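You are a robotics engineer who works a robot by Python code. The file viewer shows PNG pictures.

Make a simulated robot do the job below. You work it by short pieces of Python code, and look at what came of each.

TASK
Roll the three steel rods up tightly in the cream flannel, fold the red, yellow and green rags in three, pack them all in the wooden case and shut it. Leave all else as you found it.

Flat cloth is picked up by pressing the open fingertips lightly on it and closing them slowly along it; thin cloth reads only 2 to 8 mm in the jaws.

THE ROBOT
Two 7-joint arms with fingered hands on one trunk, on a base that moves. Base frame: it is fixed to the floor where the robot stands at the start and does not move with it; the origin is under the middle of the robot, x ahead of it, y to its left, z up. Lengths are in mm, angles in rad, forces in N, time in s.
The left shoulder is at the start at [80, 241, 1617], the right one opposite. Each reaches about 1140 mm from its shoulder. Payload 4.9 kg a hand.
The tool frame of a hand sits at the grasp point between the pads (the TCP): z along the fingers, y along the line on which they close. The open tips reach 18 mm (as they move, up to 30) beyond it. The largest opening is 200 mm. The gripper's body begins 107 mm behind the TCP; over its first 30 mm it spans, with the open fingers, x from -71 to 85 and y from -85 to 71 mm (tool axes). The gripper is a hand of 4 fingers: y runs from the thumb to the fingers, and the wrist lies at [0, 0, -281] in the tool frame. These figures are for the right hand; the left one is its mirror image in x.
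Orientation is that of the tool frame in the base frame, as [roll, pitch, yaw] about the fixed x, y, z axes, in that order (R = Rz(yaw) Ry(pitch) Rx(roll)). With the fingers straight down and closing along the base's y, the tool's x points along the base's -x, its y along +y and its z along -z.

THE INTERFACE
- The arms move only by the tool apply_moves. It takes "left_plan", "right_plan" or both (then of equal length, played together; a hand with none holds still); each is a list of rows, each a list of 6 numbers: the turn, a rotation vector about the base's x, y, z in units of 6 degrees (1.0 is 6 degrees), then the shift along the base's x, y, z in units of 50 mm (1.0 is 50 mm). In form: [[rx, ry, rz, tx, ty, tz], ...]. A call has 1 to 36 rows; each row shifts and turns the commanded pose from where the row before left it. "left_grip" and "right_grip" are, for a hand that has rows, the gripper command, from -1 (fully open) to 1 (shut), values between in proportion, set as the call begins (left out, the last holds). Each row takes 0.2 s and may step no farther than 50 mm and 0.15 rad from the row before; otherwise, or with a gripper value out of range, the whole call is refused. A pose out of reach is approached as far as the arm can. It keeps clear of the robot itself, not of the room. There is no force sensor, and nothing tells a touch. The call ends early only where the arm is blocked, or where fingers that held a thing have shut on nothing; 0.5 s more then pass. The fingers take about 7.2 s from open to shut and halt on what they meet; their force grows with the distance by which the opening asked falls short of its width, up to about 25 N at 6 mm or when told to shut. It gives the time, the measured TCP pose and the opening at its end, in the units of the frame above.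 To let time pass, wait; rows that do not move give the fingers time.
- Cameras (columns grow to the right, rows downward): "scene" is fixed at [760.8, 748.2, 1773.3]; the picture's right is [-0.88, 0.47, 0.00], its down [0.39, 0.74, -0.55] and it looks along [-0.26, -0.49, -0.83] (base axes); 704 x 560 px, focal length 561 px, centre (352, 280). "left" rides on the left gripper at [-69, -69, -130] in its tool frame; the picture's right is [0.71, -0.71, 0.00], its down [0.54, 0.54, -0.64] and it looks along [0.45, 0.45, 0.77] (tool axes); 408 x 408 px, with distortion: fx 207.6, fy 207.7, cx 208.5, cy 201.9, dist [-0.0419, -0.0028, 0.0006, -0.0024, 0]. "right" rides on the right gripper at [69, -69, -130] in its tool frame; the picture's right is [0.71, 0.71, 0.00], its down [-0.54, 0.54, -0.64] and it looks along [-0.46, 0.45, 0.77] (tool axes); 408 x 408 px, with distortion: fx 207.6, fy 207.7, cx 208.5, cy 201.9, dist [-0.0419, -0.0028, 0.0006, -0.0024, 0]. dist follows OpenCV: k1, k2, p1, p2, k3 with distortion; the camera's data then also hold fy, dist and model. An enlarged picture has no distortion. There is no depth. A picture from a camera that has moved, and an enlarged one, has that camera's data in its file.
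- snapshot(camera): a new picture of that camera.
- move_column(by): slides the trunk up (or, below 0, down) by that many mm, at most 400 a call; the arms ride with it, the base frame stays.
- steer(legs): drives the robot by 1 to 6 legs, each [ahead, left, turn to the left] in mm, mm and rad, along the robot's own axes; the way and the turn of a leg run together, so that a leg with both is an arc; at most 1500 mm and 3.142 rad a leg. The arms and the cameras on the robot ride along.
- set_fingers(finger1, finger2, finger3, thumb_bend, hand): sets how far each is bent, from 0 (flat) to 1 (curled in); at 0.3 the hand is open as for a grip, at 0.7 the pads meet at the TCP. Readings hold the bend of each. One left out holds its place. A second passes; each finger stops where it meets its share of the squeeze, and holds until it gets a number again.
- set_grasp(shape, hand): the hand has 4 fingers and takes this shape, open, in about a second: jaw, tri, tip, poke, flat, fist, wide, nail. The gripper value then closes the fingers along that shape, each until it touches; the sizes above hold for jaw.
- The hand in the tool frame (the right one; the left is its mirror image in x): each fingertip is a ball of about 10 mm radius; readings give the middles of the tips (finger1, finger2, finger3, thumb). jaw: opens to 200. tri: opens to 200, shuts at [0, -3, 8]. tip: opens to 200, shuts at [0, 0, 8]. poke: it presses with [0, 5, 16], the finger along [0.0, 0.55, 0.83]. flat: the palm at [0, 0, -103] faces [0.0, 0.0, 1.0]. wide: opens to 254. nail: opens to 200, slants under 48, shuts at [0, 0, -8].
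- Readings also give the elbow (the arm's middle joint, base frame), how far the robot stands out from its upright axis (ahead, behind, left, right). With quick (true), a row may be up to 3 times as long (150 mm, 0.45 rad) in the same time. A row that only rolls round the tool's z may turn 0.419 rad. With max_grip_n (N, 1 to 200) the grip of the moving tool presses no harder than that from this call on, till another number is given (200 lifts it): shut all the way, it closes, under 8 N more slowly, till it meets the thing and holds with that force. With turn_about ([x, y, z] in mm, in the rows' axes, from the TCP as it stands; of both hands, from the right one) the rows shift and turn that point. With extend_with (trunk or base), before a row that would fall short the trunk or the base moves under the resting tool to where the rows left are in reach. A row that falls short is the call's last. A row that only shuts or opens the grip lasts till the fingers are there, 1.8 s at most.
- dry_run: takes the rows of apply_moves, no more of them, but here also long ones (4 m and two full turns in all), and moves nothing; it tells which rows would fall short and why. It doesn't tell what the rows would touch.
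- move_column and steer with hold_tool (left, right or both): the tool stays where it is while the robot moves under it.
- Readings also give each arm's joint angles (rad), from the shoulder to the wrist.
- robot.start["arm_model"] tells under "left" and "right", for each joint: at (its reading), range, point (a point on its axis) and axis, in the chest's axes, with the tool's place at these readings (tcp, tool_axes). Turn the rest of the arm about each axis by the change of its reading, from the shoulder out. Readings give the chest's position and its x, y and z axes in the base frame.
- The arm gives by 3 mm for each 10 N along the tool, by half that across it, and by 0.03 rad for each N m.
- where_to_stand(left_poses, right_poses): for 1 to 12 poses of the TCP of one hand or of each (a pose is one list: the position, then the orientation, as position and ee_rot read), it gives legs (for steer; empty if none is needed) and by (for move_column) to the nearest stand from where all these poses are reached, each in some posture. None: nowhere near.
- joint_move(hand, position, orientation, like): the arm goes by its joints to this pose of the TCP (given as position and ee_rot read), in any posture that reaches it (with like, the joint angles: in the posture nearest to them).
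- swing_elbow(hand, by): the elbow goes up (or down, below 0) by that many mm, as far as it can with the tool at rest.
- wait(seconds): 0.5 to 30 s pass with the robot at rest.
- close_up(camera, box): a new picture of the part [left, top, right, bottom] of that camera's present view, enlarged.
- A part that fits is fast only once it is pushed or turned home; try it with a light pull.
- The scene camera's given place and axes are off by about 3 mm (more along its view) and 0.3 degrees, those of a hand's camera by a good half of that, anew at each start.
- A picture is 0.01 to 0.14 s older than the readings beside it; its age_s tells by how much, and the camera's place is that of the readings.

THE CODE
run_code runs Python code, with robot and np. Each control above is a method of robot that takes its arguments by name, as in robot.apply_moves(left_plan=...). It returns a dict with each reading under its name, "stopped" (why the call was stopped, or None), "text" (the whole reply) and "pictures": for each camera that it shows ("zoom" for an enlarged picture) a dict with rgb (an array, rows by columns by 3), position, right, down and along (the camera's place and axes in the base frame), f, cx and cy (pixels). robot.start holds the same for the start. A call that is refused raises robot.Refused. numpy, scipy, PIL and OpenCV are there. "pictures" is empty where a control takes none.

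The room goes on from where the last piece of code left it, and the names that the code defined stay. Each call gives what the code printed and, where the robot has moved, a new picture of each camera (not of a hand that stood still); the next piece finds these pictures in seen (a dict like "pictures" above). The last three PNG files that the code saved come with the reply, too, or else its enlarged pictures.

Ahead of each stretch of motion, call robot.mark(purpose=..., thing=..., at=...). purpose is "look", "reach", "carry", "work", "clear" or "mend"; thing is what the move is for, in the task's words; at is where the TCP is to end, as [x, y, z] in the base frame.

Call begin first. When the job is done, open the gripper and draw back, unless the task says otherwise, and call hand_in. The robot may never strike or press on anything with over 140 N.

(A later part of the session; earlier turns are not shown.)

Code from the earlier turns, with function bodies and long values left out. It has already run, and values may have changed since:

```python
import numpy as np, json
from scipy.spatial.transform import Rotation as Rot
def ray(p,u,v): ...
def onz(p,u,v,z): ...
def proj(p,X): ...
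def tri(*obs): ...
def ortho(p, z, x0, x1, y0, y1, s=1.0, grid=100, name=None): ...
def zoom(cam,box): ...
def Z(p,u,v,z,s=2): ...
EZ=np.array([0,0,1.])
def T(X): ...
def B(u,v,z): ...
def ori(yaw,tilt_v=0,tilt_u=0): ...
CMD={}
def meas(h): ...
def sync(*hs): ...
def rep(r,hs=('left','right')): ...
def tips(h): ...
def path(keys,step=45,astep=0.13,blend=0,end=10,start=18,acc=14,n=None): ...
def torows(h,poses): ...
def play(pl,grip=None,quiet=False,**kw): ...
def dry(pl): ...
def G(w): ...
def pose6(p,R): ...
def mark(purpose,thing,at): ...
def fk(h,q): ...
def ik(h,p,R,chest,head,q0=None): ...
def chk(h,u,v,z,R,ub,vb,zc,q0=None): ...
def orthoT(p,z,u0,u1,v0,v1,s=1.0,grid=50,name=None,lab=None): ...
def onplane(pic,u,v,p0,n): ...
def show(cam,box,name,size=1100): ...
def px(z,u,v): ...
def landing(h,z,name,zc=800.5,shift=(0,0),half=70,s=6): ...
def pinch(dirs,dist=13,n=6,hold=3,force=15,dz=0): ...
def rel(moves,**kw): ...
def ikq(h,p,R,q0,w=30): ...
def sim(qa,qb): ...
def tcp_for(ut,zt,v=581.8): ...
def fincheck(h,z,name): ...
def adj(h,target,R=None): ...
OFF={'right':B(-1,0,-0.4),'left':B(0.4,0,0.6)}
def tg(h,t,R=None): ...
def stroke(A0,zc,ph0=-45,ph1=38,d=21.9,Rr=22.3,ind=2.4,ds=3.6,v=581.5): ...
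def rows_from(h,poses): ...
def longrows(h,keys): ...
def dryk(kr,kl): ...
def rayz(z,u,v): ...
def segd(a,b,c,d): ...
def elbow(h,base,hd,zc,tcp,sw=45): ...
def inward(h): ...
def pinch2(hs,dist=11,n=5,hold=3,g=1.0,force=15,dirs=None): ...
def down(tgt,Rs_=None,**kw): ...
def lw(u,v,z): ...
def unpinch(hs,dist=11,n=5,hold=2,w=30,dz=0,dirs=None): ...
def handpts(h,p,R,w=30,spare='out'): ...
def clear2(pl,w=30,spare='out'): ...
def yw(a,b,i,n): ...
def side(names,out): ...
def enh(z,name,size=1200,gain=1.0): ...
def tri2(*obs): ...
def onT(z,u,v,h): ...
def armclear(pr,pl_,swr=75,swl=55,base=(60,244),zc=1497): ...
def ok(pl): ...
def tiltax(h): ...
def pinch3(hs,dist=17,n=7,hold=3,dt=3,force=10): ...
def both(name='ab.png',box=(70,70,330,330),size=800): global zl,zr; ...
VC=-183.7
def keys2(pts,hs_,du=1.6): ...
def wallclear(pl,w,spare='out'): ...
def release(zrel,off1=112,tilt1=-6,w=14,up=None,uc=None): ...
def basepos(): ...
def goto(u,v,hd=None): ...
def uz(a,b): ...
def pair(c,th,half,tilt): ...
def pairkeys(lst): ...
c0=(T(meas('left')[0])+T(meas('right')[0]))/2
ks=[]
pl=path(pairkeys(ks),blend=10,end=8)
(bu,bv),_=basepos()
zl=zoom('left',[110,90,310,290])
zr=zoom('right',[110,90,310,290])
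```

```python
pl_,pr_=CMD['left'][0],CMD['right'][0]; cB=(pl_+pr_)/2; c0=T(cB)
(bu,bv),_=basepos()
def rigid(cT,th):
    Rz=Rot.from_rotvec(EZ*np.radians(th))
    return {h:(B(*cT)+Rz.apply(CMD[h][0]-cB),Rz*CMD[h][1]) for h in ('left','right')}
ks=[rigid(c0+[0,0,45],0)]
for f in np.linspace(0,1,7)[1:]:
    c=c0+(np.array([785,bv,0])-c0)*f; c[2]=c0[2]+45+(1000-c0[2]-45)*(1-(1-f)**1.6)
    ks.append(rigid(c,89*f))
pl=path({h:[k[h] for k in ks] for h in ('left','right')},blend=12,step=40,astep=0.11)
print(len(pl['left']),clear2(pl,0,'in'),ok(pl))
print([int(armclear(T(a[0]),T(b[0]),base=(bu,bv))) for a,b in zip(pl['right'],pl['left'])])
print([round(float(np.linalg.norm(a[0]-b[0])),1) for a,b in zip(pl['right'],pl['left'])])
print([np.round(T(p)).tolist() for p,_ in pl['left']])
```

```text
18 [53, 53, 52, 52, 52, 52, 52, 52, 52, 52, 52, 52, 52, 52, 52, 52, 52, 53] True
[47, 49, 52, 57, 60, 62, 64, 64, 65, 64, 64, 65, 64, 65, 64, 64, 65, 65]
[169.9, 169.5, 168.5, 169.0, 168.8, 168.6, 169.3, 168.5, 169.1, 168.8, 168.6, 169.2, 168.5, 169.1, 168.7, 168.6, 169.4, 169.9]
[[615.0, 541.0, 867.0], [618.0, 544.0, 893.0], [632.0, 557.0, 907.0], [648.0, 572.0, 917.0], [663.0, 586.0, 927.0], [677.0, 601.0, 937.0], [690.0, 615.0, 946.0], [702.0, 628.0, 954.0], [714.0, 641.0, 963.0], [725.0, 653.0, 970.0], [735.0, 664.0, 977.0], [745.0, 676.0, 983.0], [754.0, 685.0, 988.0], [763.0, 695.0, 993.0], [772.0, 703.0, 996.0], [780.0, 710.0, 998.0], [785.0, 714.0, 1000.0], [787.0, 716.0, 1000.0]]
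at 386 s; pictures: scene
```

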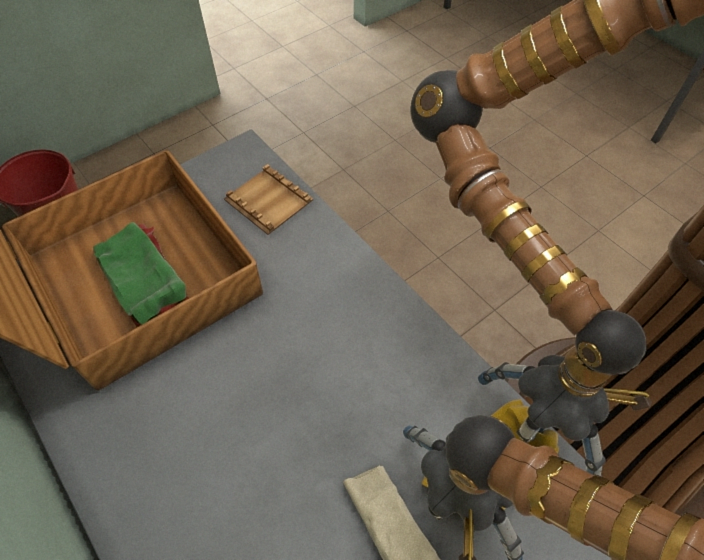

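```python
r=play(pl)
assert not r['stopped'] and r['left_bend'][0]>0.2 and r['right_bend'][0]>0.2
(bu,bv),hd=basepos(); vc=(T(meas('left')[0])[1]+T(meas('right')[0])[1])/2
goto(66,bv+(VC-vc))
zs=show('scene',(60,180,200,310),'a.png',1100); both(box=(90,70,330,310))
```

```text
left t=391.1 T [ 787.   716.7 1000.4] err [0.3 0.6 0.1] rot err 0.2 w 0.0 tip bend [0.26, 0.69, 0.22, 0.7] q [0.461, 1.487, -1.96, 1.393, 1.616, -1.087, -0.656]
right t=391.1 T [783.9 546.4 999.7] err [ 0.6  0.1 -0. ] rot err 0.1 w 0.0 tip bend [0.26, 0.69, 0.26, 0.7] q [0.492, 1.353, -1.787, 1.393, 1.447, -1.236, -0.63]
None [  60.4 -181.4] 0.165 [array([ 816.8,  -96.9, 1000.1]), array([ 814.1, -266.9, 1000. ])]
at 396 s; pictures: scene, right, left, a.png, ab.png
```

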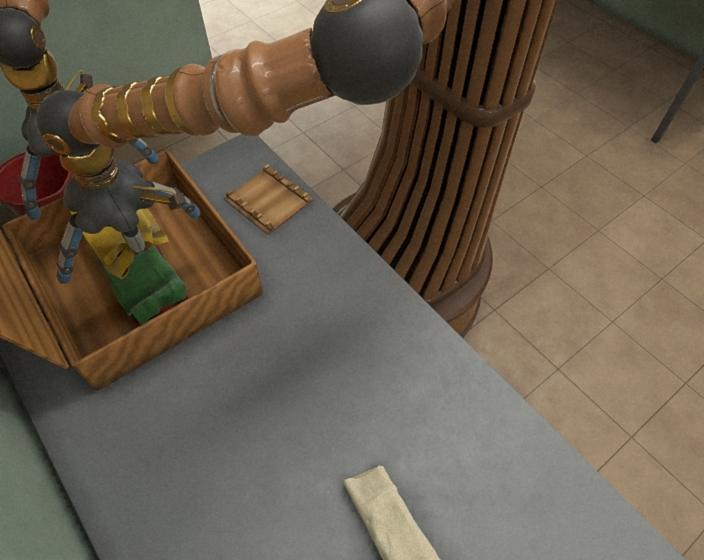

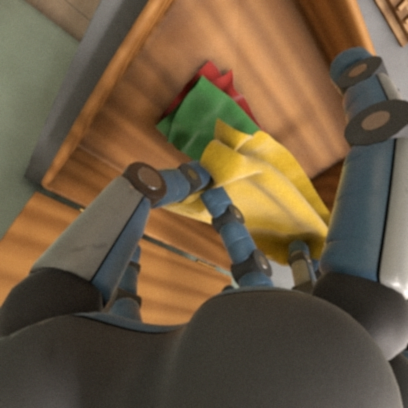

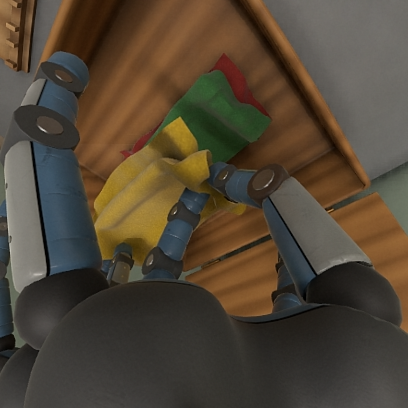

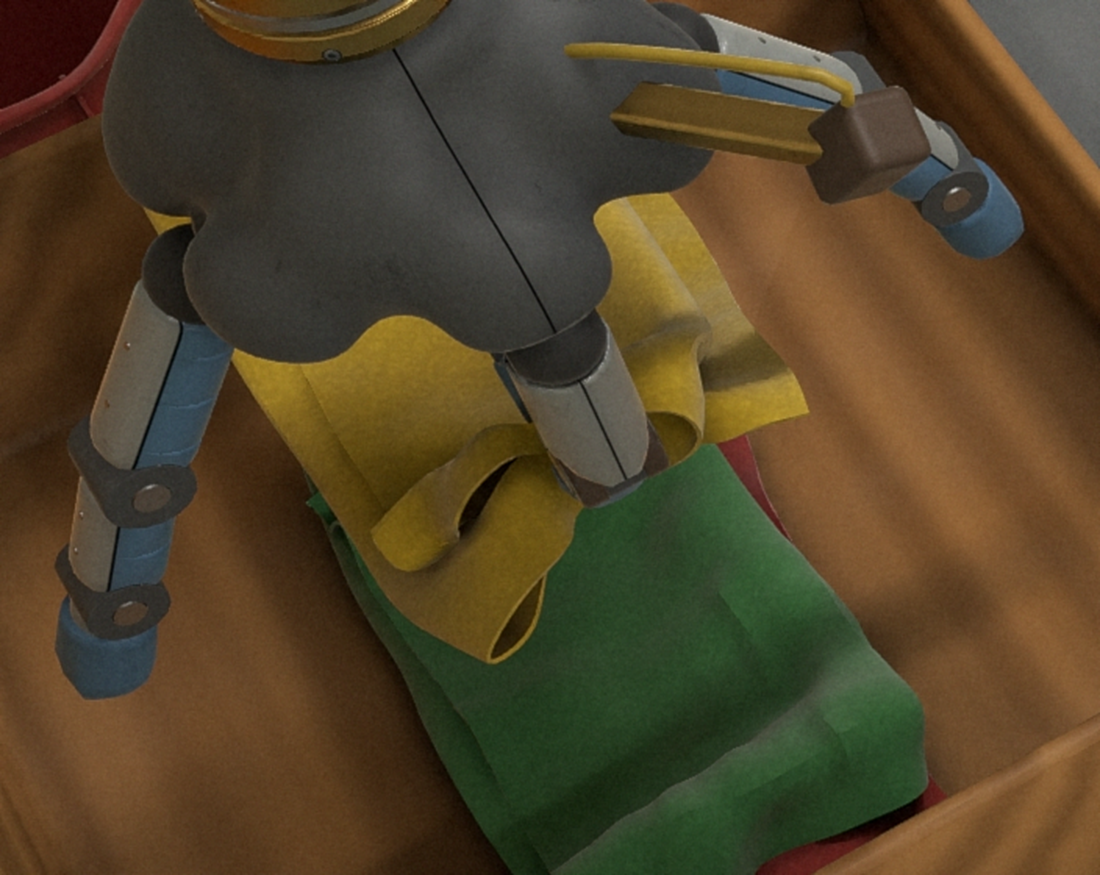

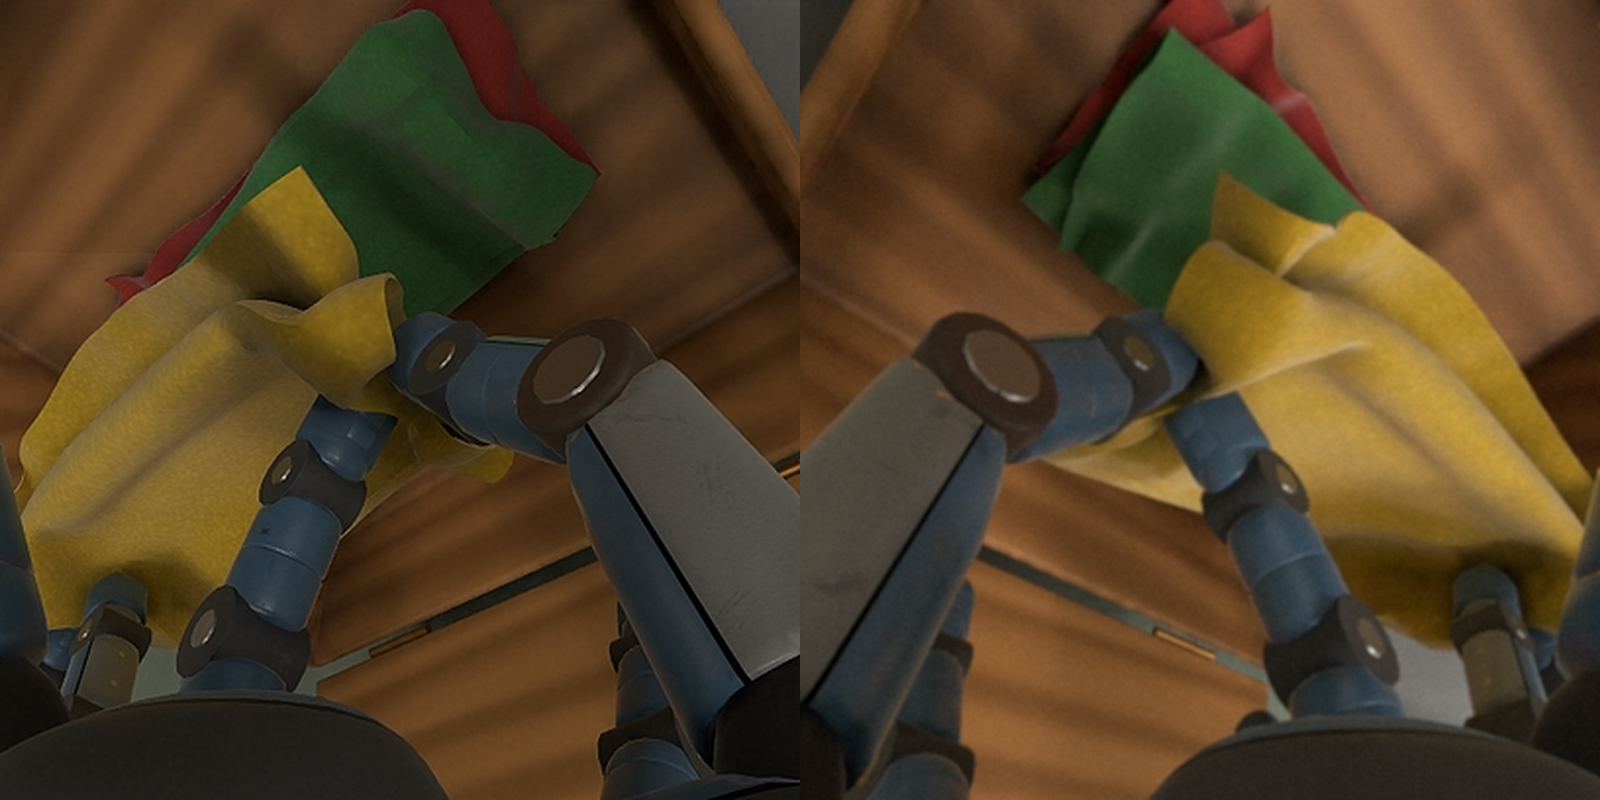

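```python
zl['k']=800/408; zr['k']=800/408
print('far',uz((zs,280,430),(zl,380,505)),uz((zs,240,380),(zr,1150-800,495)))
print('near',uz((zs,690,220),(zl,100,330)), tri2((zs,808,412),(zl,301,166)))
print('green corners',tri2((zs,308,503),(zr,1023-800,197)))
print([np.round(T(meas(h)[0]),1) for h in ('left','right')])
z1=show('left',(160,70,280,170),'a.png',900); z2=show('right',(150,60,270,160),'b.png',900)
```

```text
far (array([ 875., -180.,  955.]), array([ 875., -169.,  955.])) (array([ 877., -196.,  962.]), array([ 877., -223.,  962.]))
near (array([ 757., -156.,  980.]), array([ 757., -150.,  980.])) (array([765.3, -71.5, 987.7]), [2.1, 2.1])
green corners (array([ 881.7, -292.4,  805.7]), [2.4, 2.4])
[array([ 816.8,  -96.9, 1000.1]), array([ 814.1, -266.9, 1000. ])]
at 396 s; pictures: a.png, b.png
```

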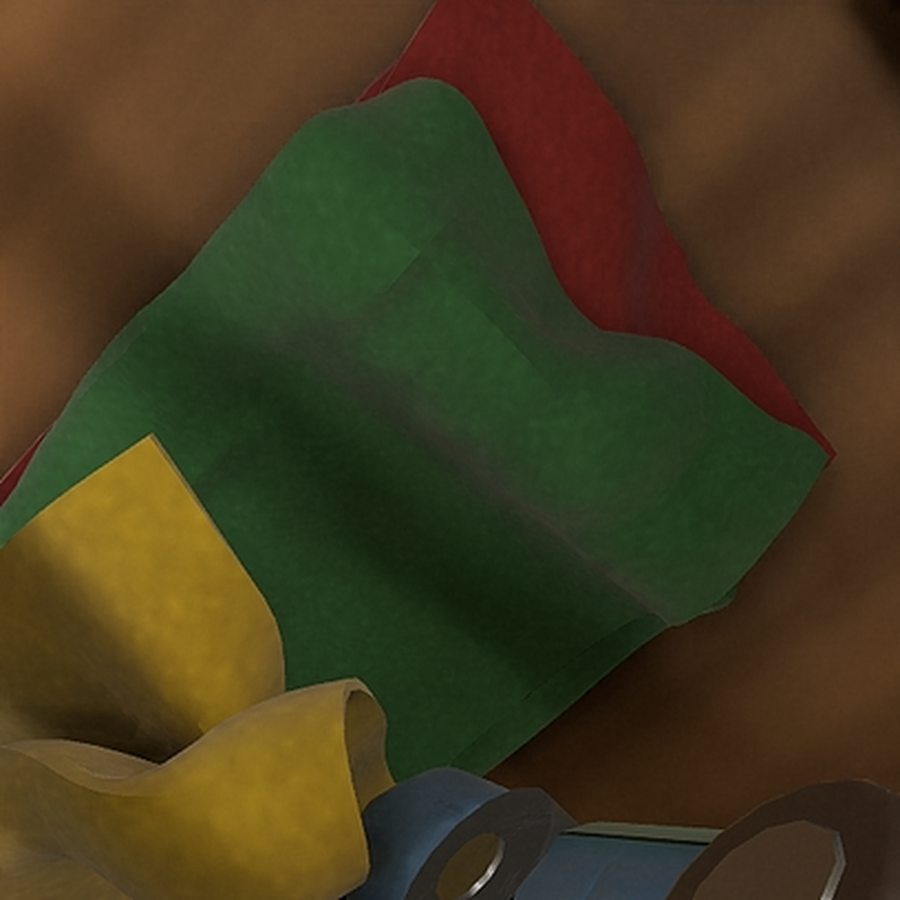

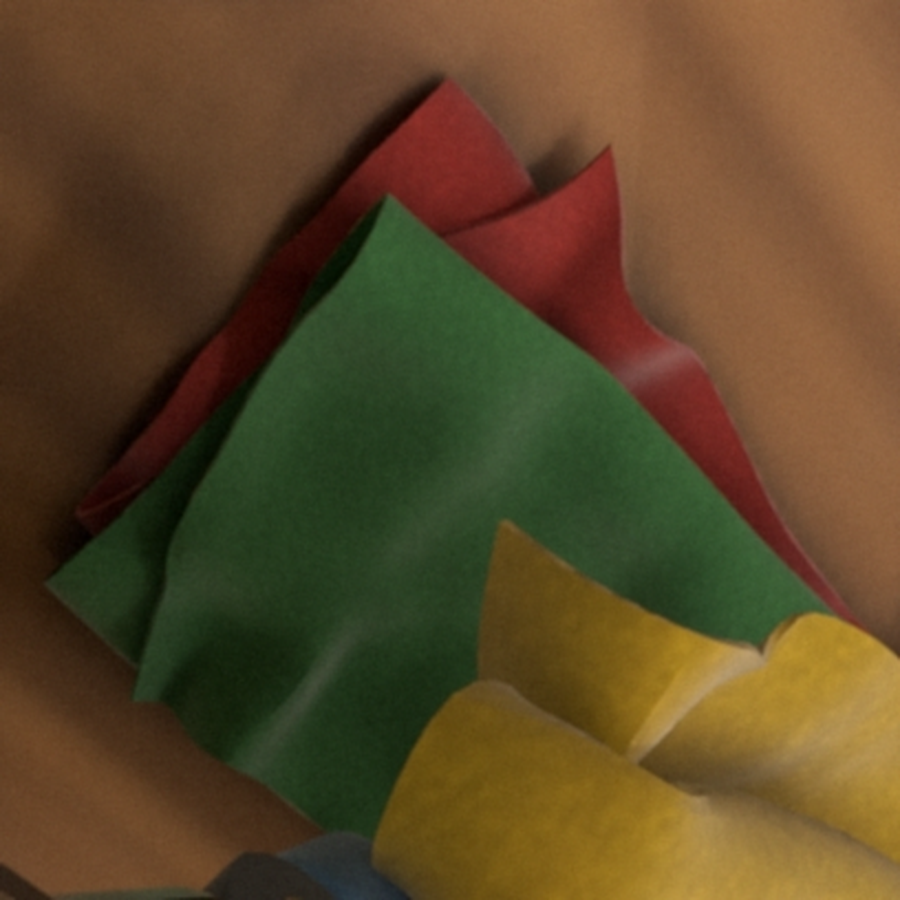

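```python
pL=T(meas('left')[0]); pR=T(meas('right')[0]); hs_=(pL[1]-pR[1])/2
pl=path(keys2([(828,920),(830,868),(826,849)],hs_),blend=8,end=7,acc=10)
print([np.round(T(p)[[0,2]]).tolist() for p,_ in pl['left']], ok(pl), wallclear(pl,0,'in'))
r=play(pl)
zl=zoom('left',(50,70,330,350)); zr=zoom('right',(90,70,370,350))
orthoT(zl,828,730,920,-260,-40,4,grid=20,name='a.png'); orthoT(zr,828,730,920,-330,-110,4,grid=20,name='b.png'); side(['a.png','b.png'],'c.png'); both(box=(90,70,330,310)); zs=show('scene',(40,170,240,370),'a.png',1000)
```

```text
[[819.0, 984.0], [823.0, 960.0], [828.0, 927.0], [831.0, 894.0], [831.0, 870.0], [829.0, 855.0], [828.0, 849.0]] True [999, 999, 73, 40, 25, 24, 24]
left t=398.5 T [827.4 -99.1 848.6] err [-0.2 -0.4 -0.4] rot err 0.1 w 0.0 tip bend [0.26, 0.69, 0.22, 0.7] q [0.346, 1.26, -2.011, 1.073, 1.564, -0.965, -0.803]
right t=398.5 T [ 824.3 -268.4  848.8] err [-0.1  0.2 -0.2] rot err 0.0 w 0.0 tip bend [0.26, 0.69, 0.26, 0.7] q [0.379, 1.161, -1.838, 1.077, 1.386, -1.077, -0.784]
at 399 s; pictures: scene, right, left, c.png, ab.png, a.png
```

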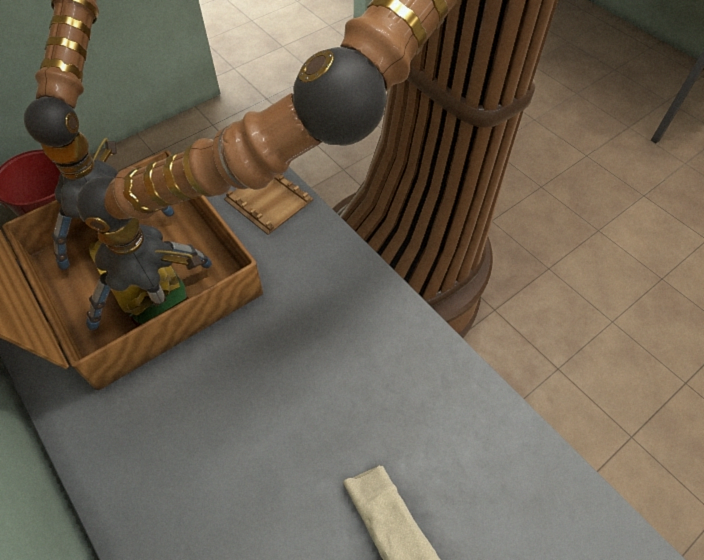

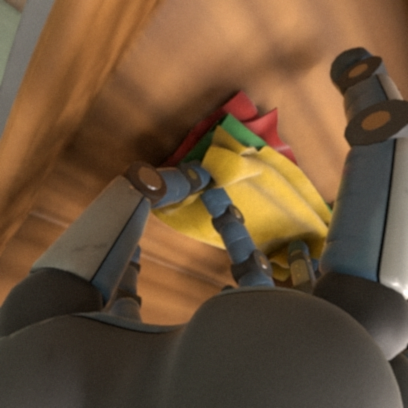

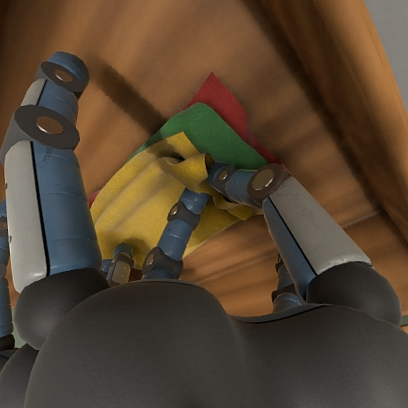

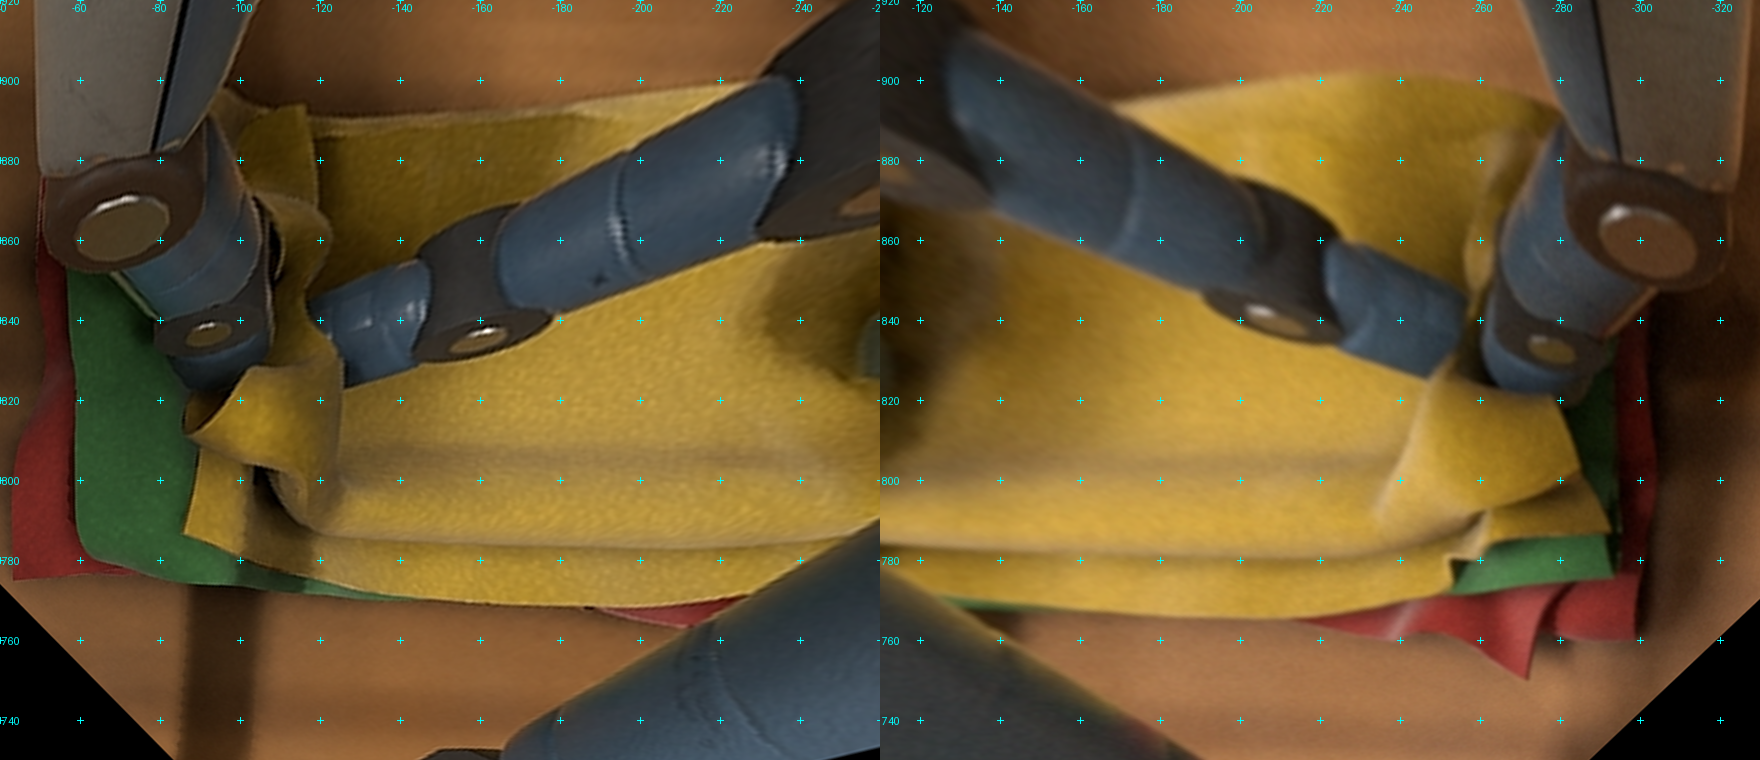

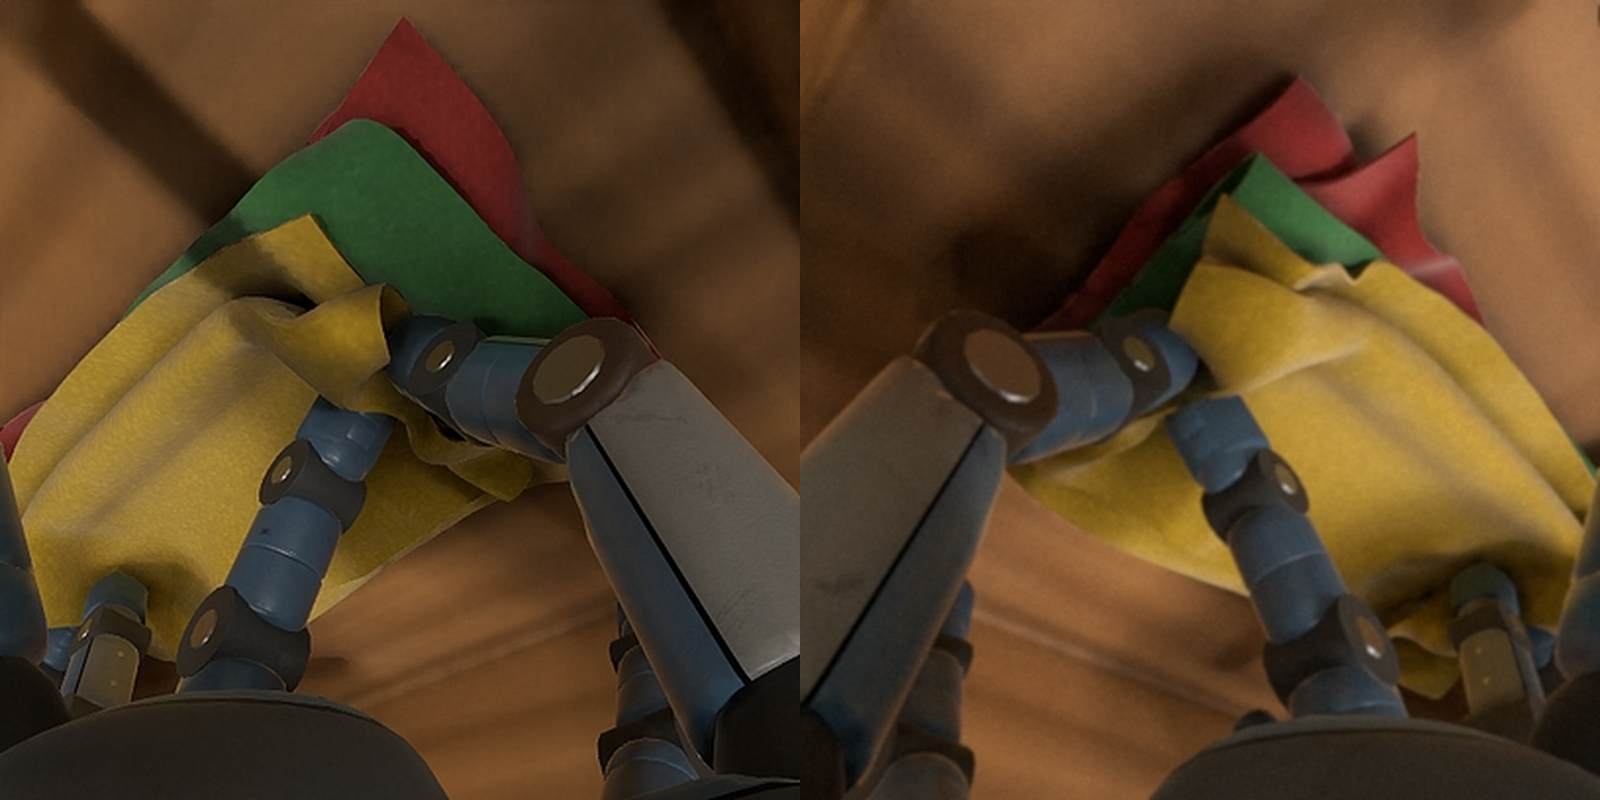

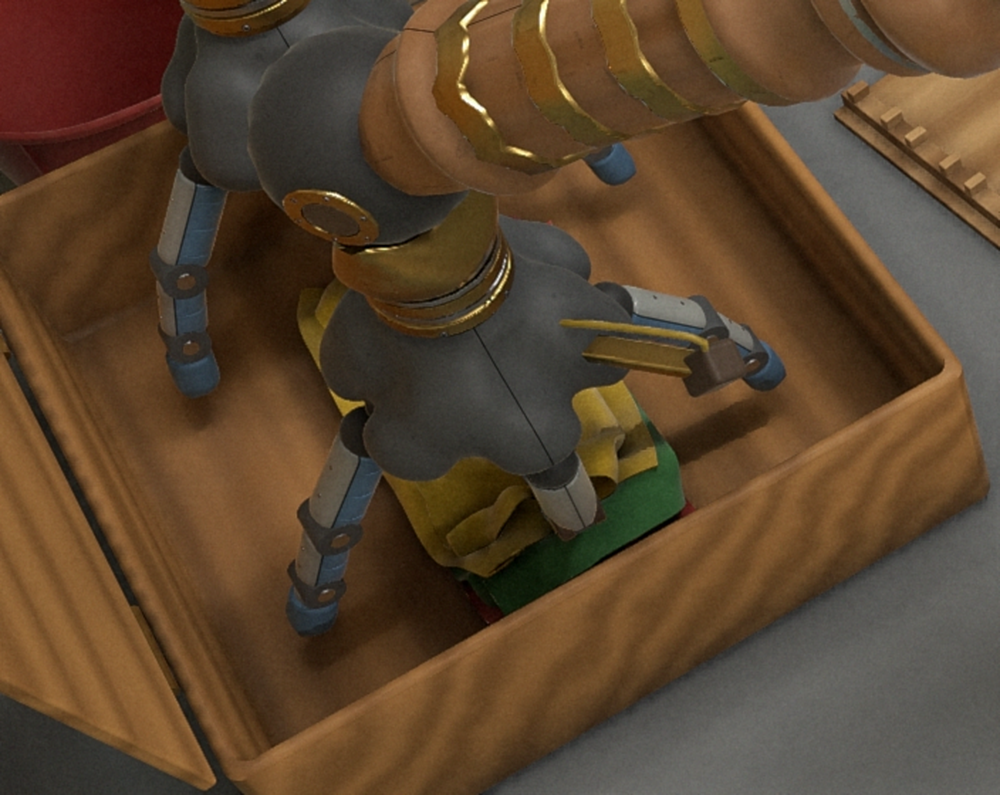

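```python
pl=release(847,off1=115,tilt1=-11)
print(clear2(pl,14),wallclear(pl,14),ok(pl))
mark('clear','yellow rag',B(824,VC-115,847))
r=play(pl,grip={'left':G(14),'right':G(14)})
print(np.round(tips('left')[[1,3]],1),np.round(tips('right')[[1,3]],1))
both(box=(90,70,330,310)); zs=show('scene',(40,170,240,370),'a.png',1000)
```

```text
[46, 46, 40, 34, 28, 19, 19] [13, 13, 13, 13, 12, 11, 7] True
left t=400.4 T [827.1 -70.  847.8] err [-0.5 -1.7  0.4] rot err 0.3 w 12.9 tip bend [0.0, 0.65, 0.0, 0.67] q [0.208, 1.307, -2.122, 1.004, 1.492, -1.11, -0.641]
right t=400.4 T [ 824.3 -296.5  847.5] err [-0.1  2.5  0.3] rot err 0.6 w 13.9 tip bend [0.0, 0.64, 0.0, 0.67] q [0.25, 1.206, -1.923, 1.002, 1.295, -1.227, -0.675]
[[826.7 -86.7 833.9]
 [827.2 -51.3 843.5]] [[ 825.2 -275.7  832.6]
 [ 824.5 -314.6  842.8]]
at 400 s; pictures: scene, right, left, ab.png, a.png
```

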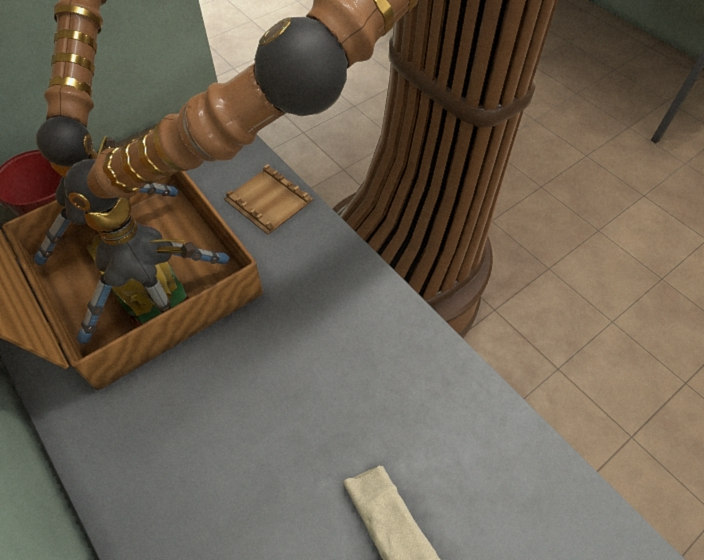

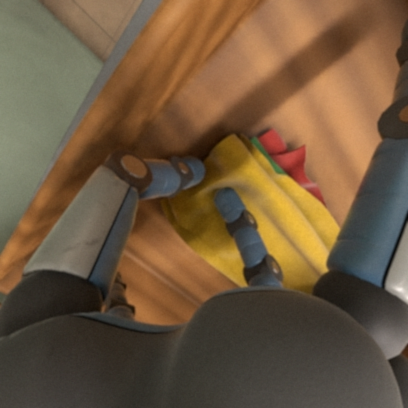

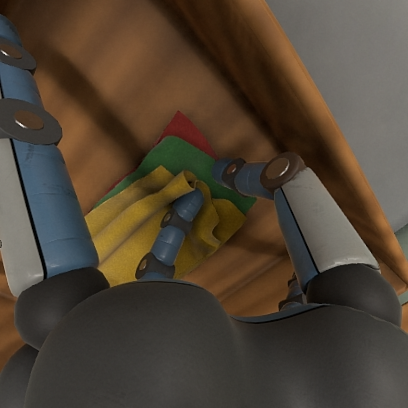

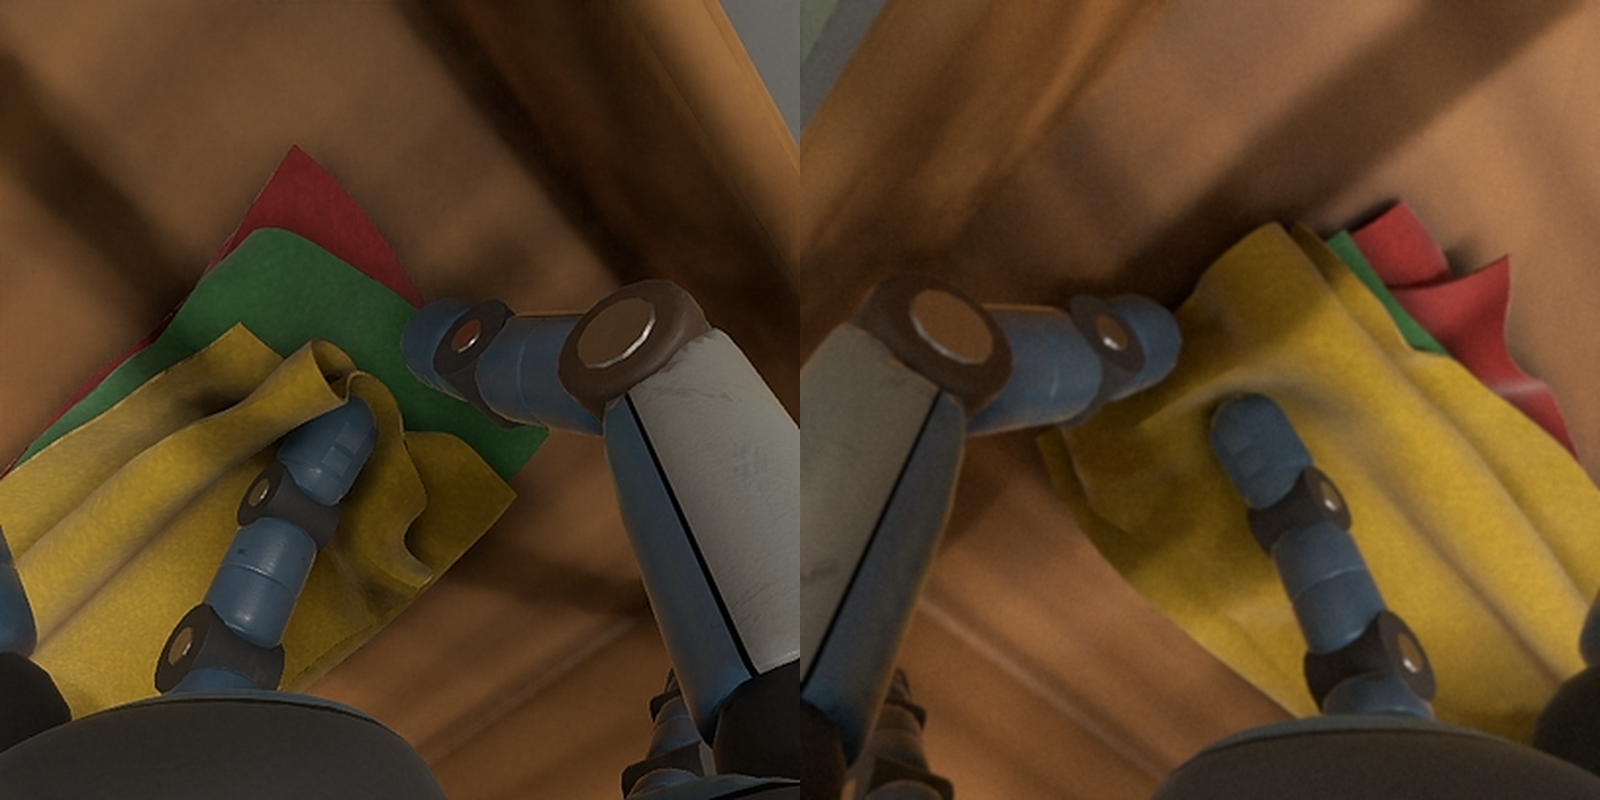

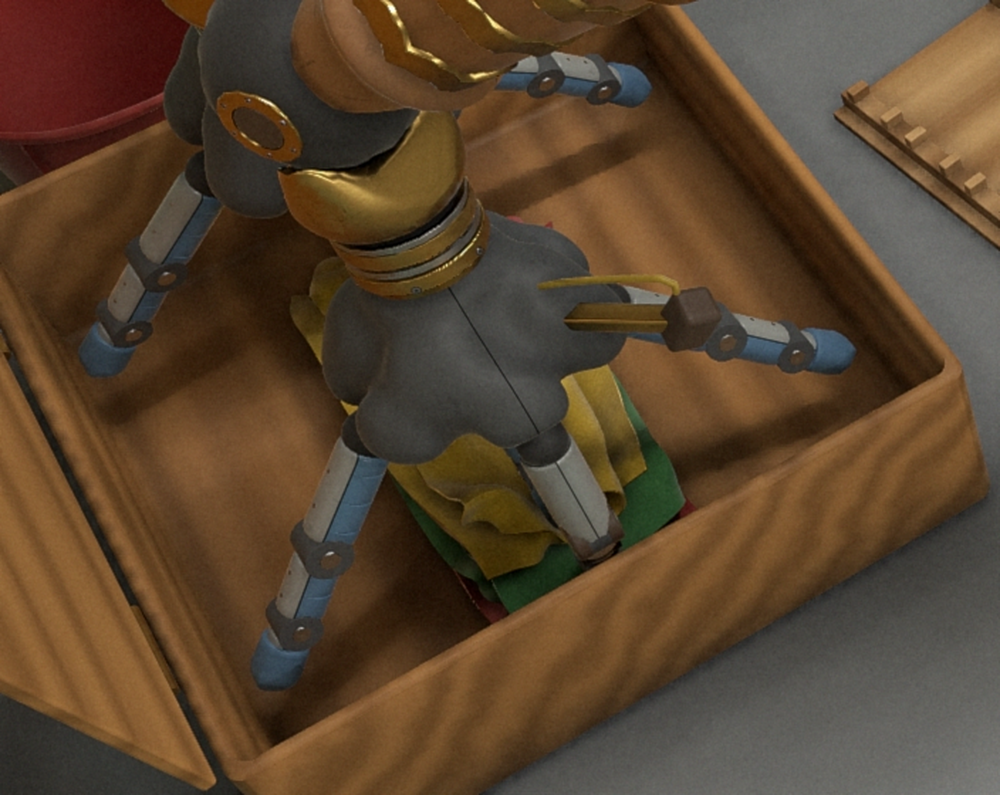

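```python
pl=path({'left':[(CMD['left'][0]+B(0,-2,25),ori(-180,0,9)),(CMD['left'][0]+B(0,-13,101),ori(-180,0,0))],
         'right':[(CMD['right'][0]+B(0,3,25),ori(0,0,-9)),(CMD['right'][0]+B(0,13,101),ori(0,0,0))]},start=12,acc=12)
print(clear2(pl,14),wallclear(pl,14))
mark('clear','yellow rag',pl['right'][-1][0])
r=play(pl)
zl=zoom('left',(50,50,330,330)); zr=zoom('right',(90,50,370,330))
orthoT(zl,828,730,930,-260,-30,4,grid=20,name='a.png'); orthoT(zr,828,730,930,-350,-110,4,grid=20,name='b.png'); side(['a.png','b.png'],'ab.png')
zs=show('scene',(60,190,220,350),'c.png',1000); both('a.png',box=(70,50,350,300))
```

```text
[26, 43, 54, 61, 64] [7, 12, 43, 999, 999]
left t=401.9 T [827.1 -80.3 949. ] err [-0.5  0.9  0.6] rot err 0.3 w 13.7 tip bend [0.0, 0.67, 0.0, 0.67] q [0.387, 1.44, -2.025, 1.278, 1.562, -1.094, -0.641]
right t=401.9 T [ 823.9 -285.8  948.6] err [-0.5  0.1  0.4] rot err 0.3 w 13.9 tip bend [0.0, 0.68, 0.0, 0.67] q [0.424, 1.319, -1.85, 1.278, 1.391, -1.232, -0.663]
at 402 s; pictures: scene, right, left, ab.png, c.png, a.png
```

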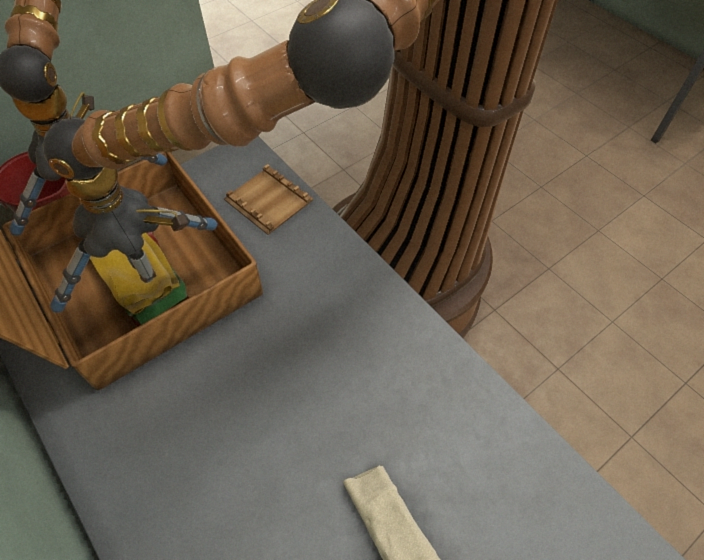

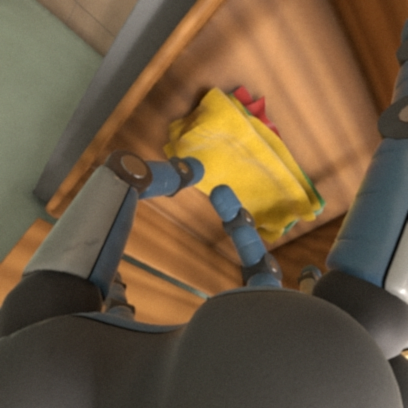

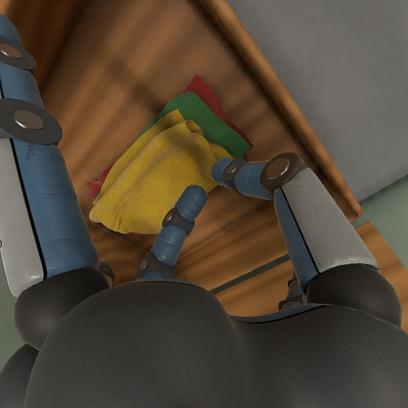

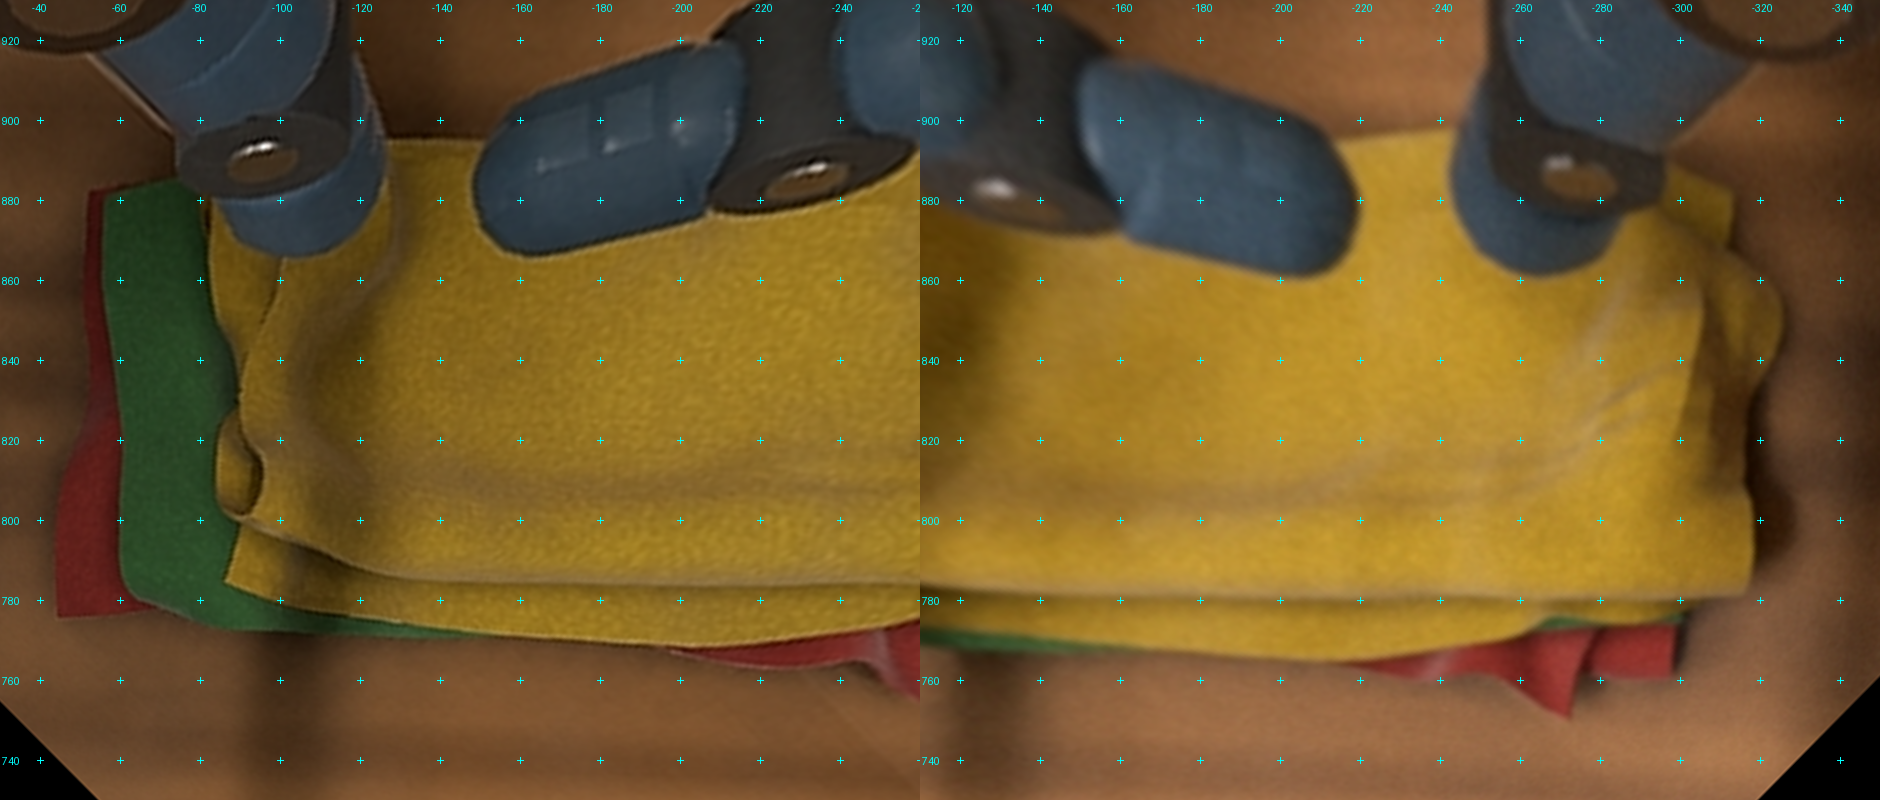

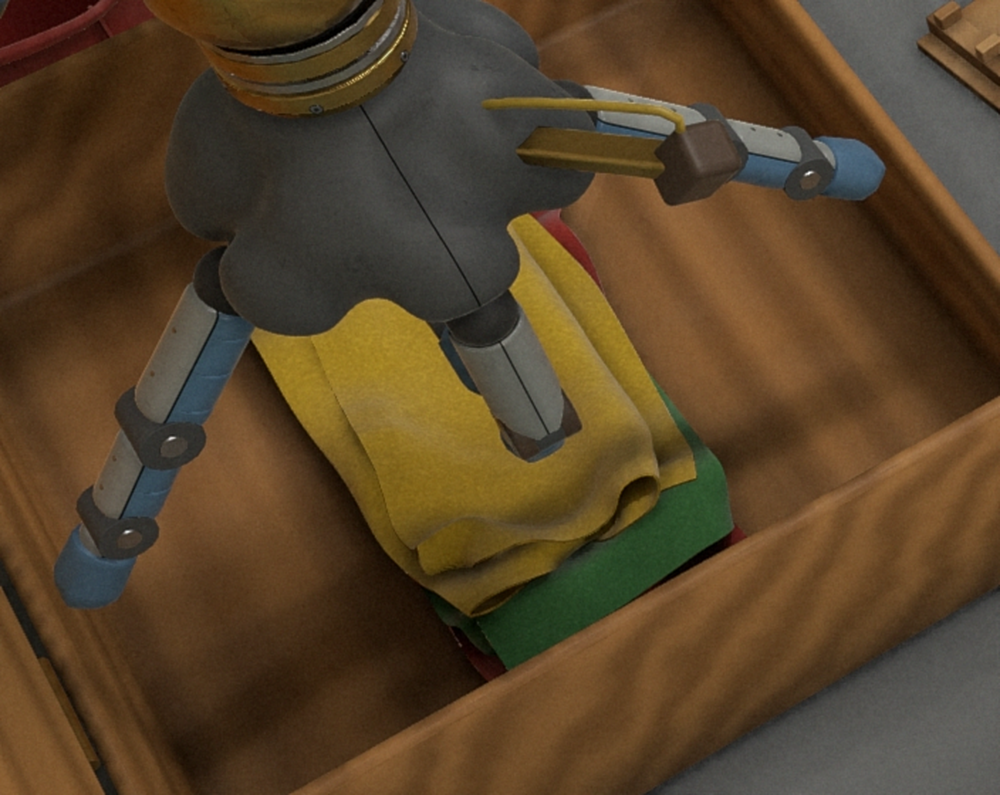

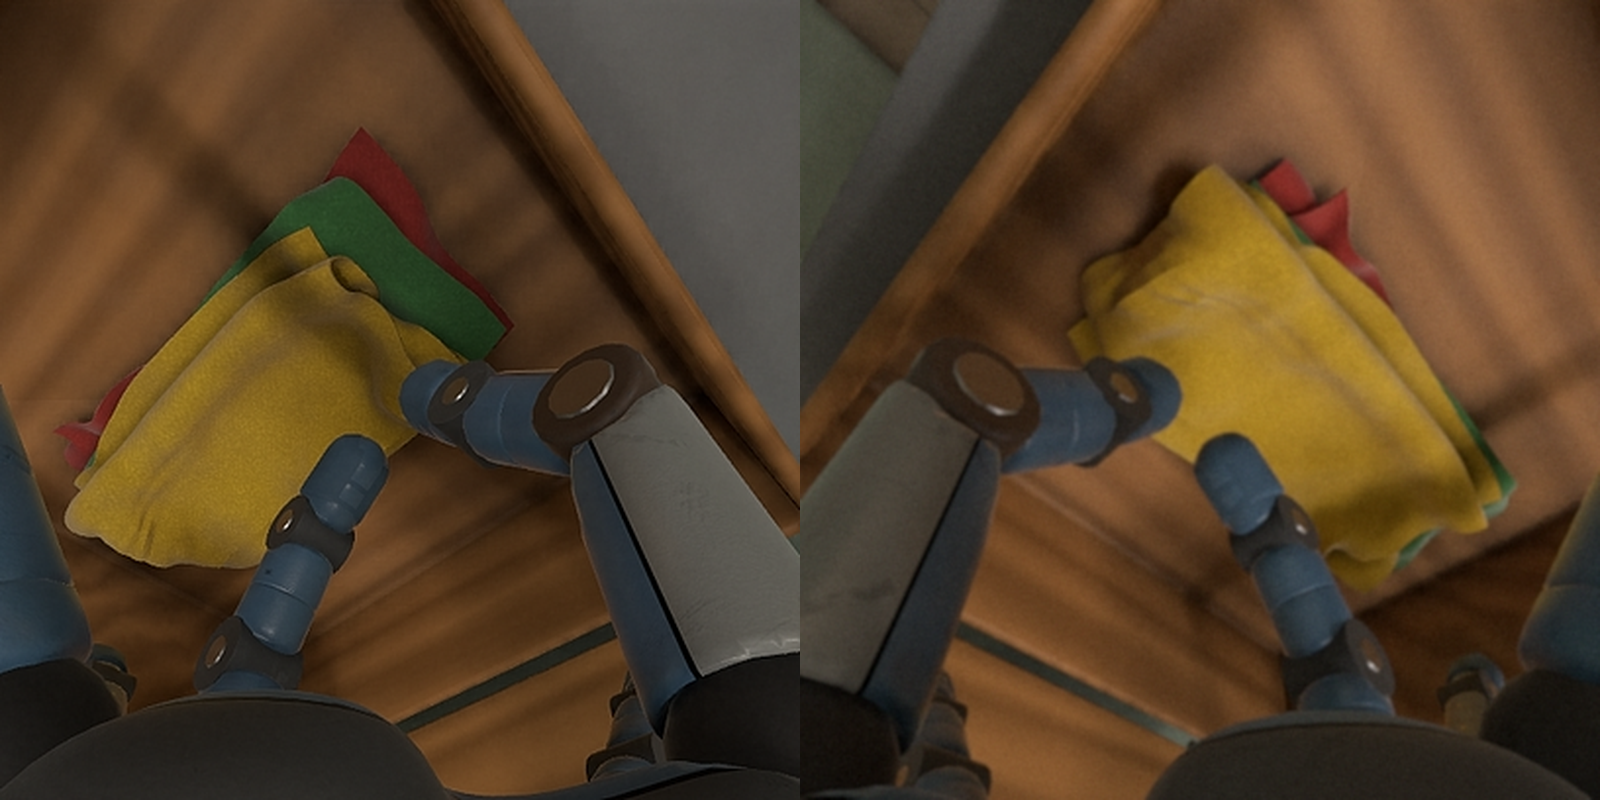

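```python
zs=show('scene',(0,230,130,400),'a.png',1000)
PL=robot.snapshot(camera='left')['pictures']['left']; PR=robot.snapshot(camera='right')['pictures']['right']
z1=show('left',(290,140,408,320),'b.png',1000); z2=show('right',(0,140,130,320),'c.png',1000)
```

```text
at 402 s; pictures: a.png, b.png, c.png
```

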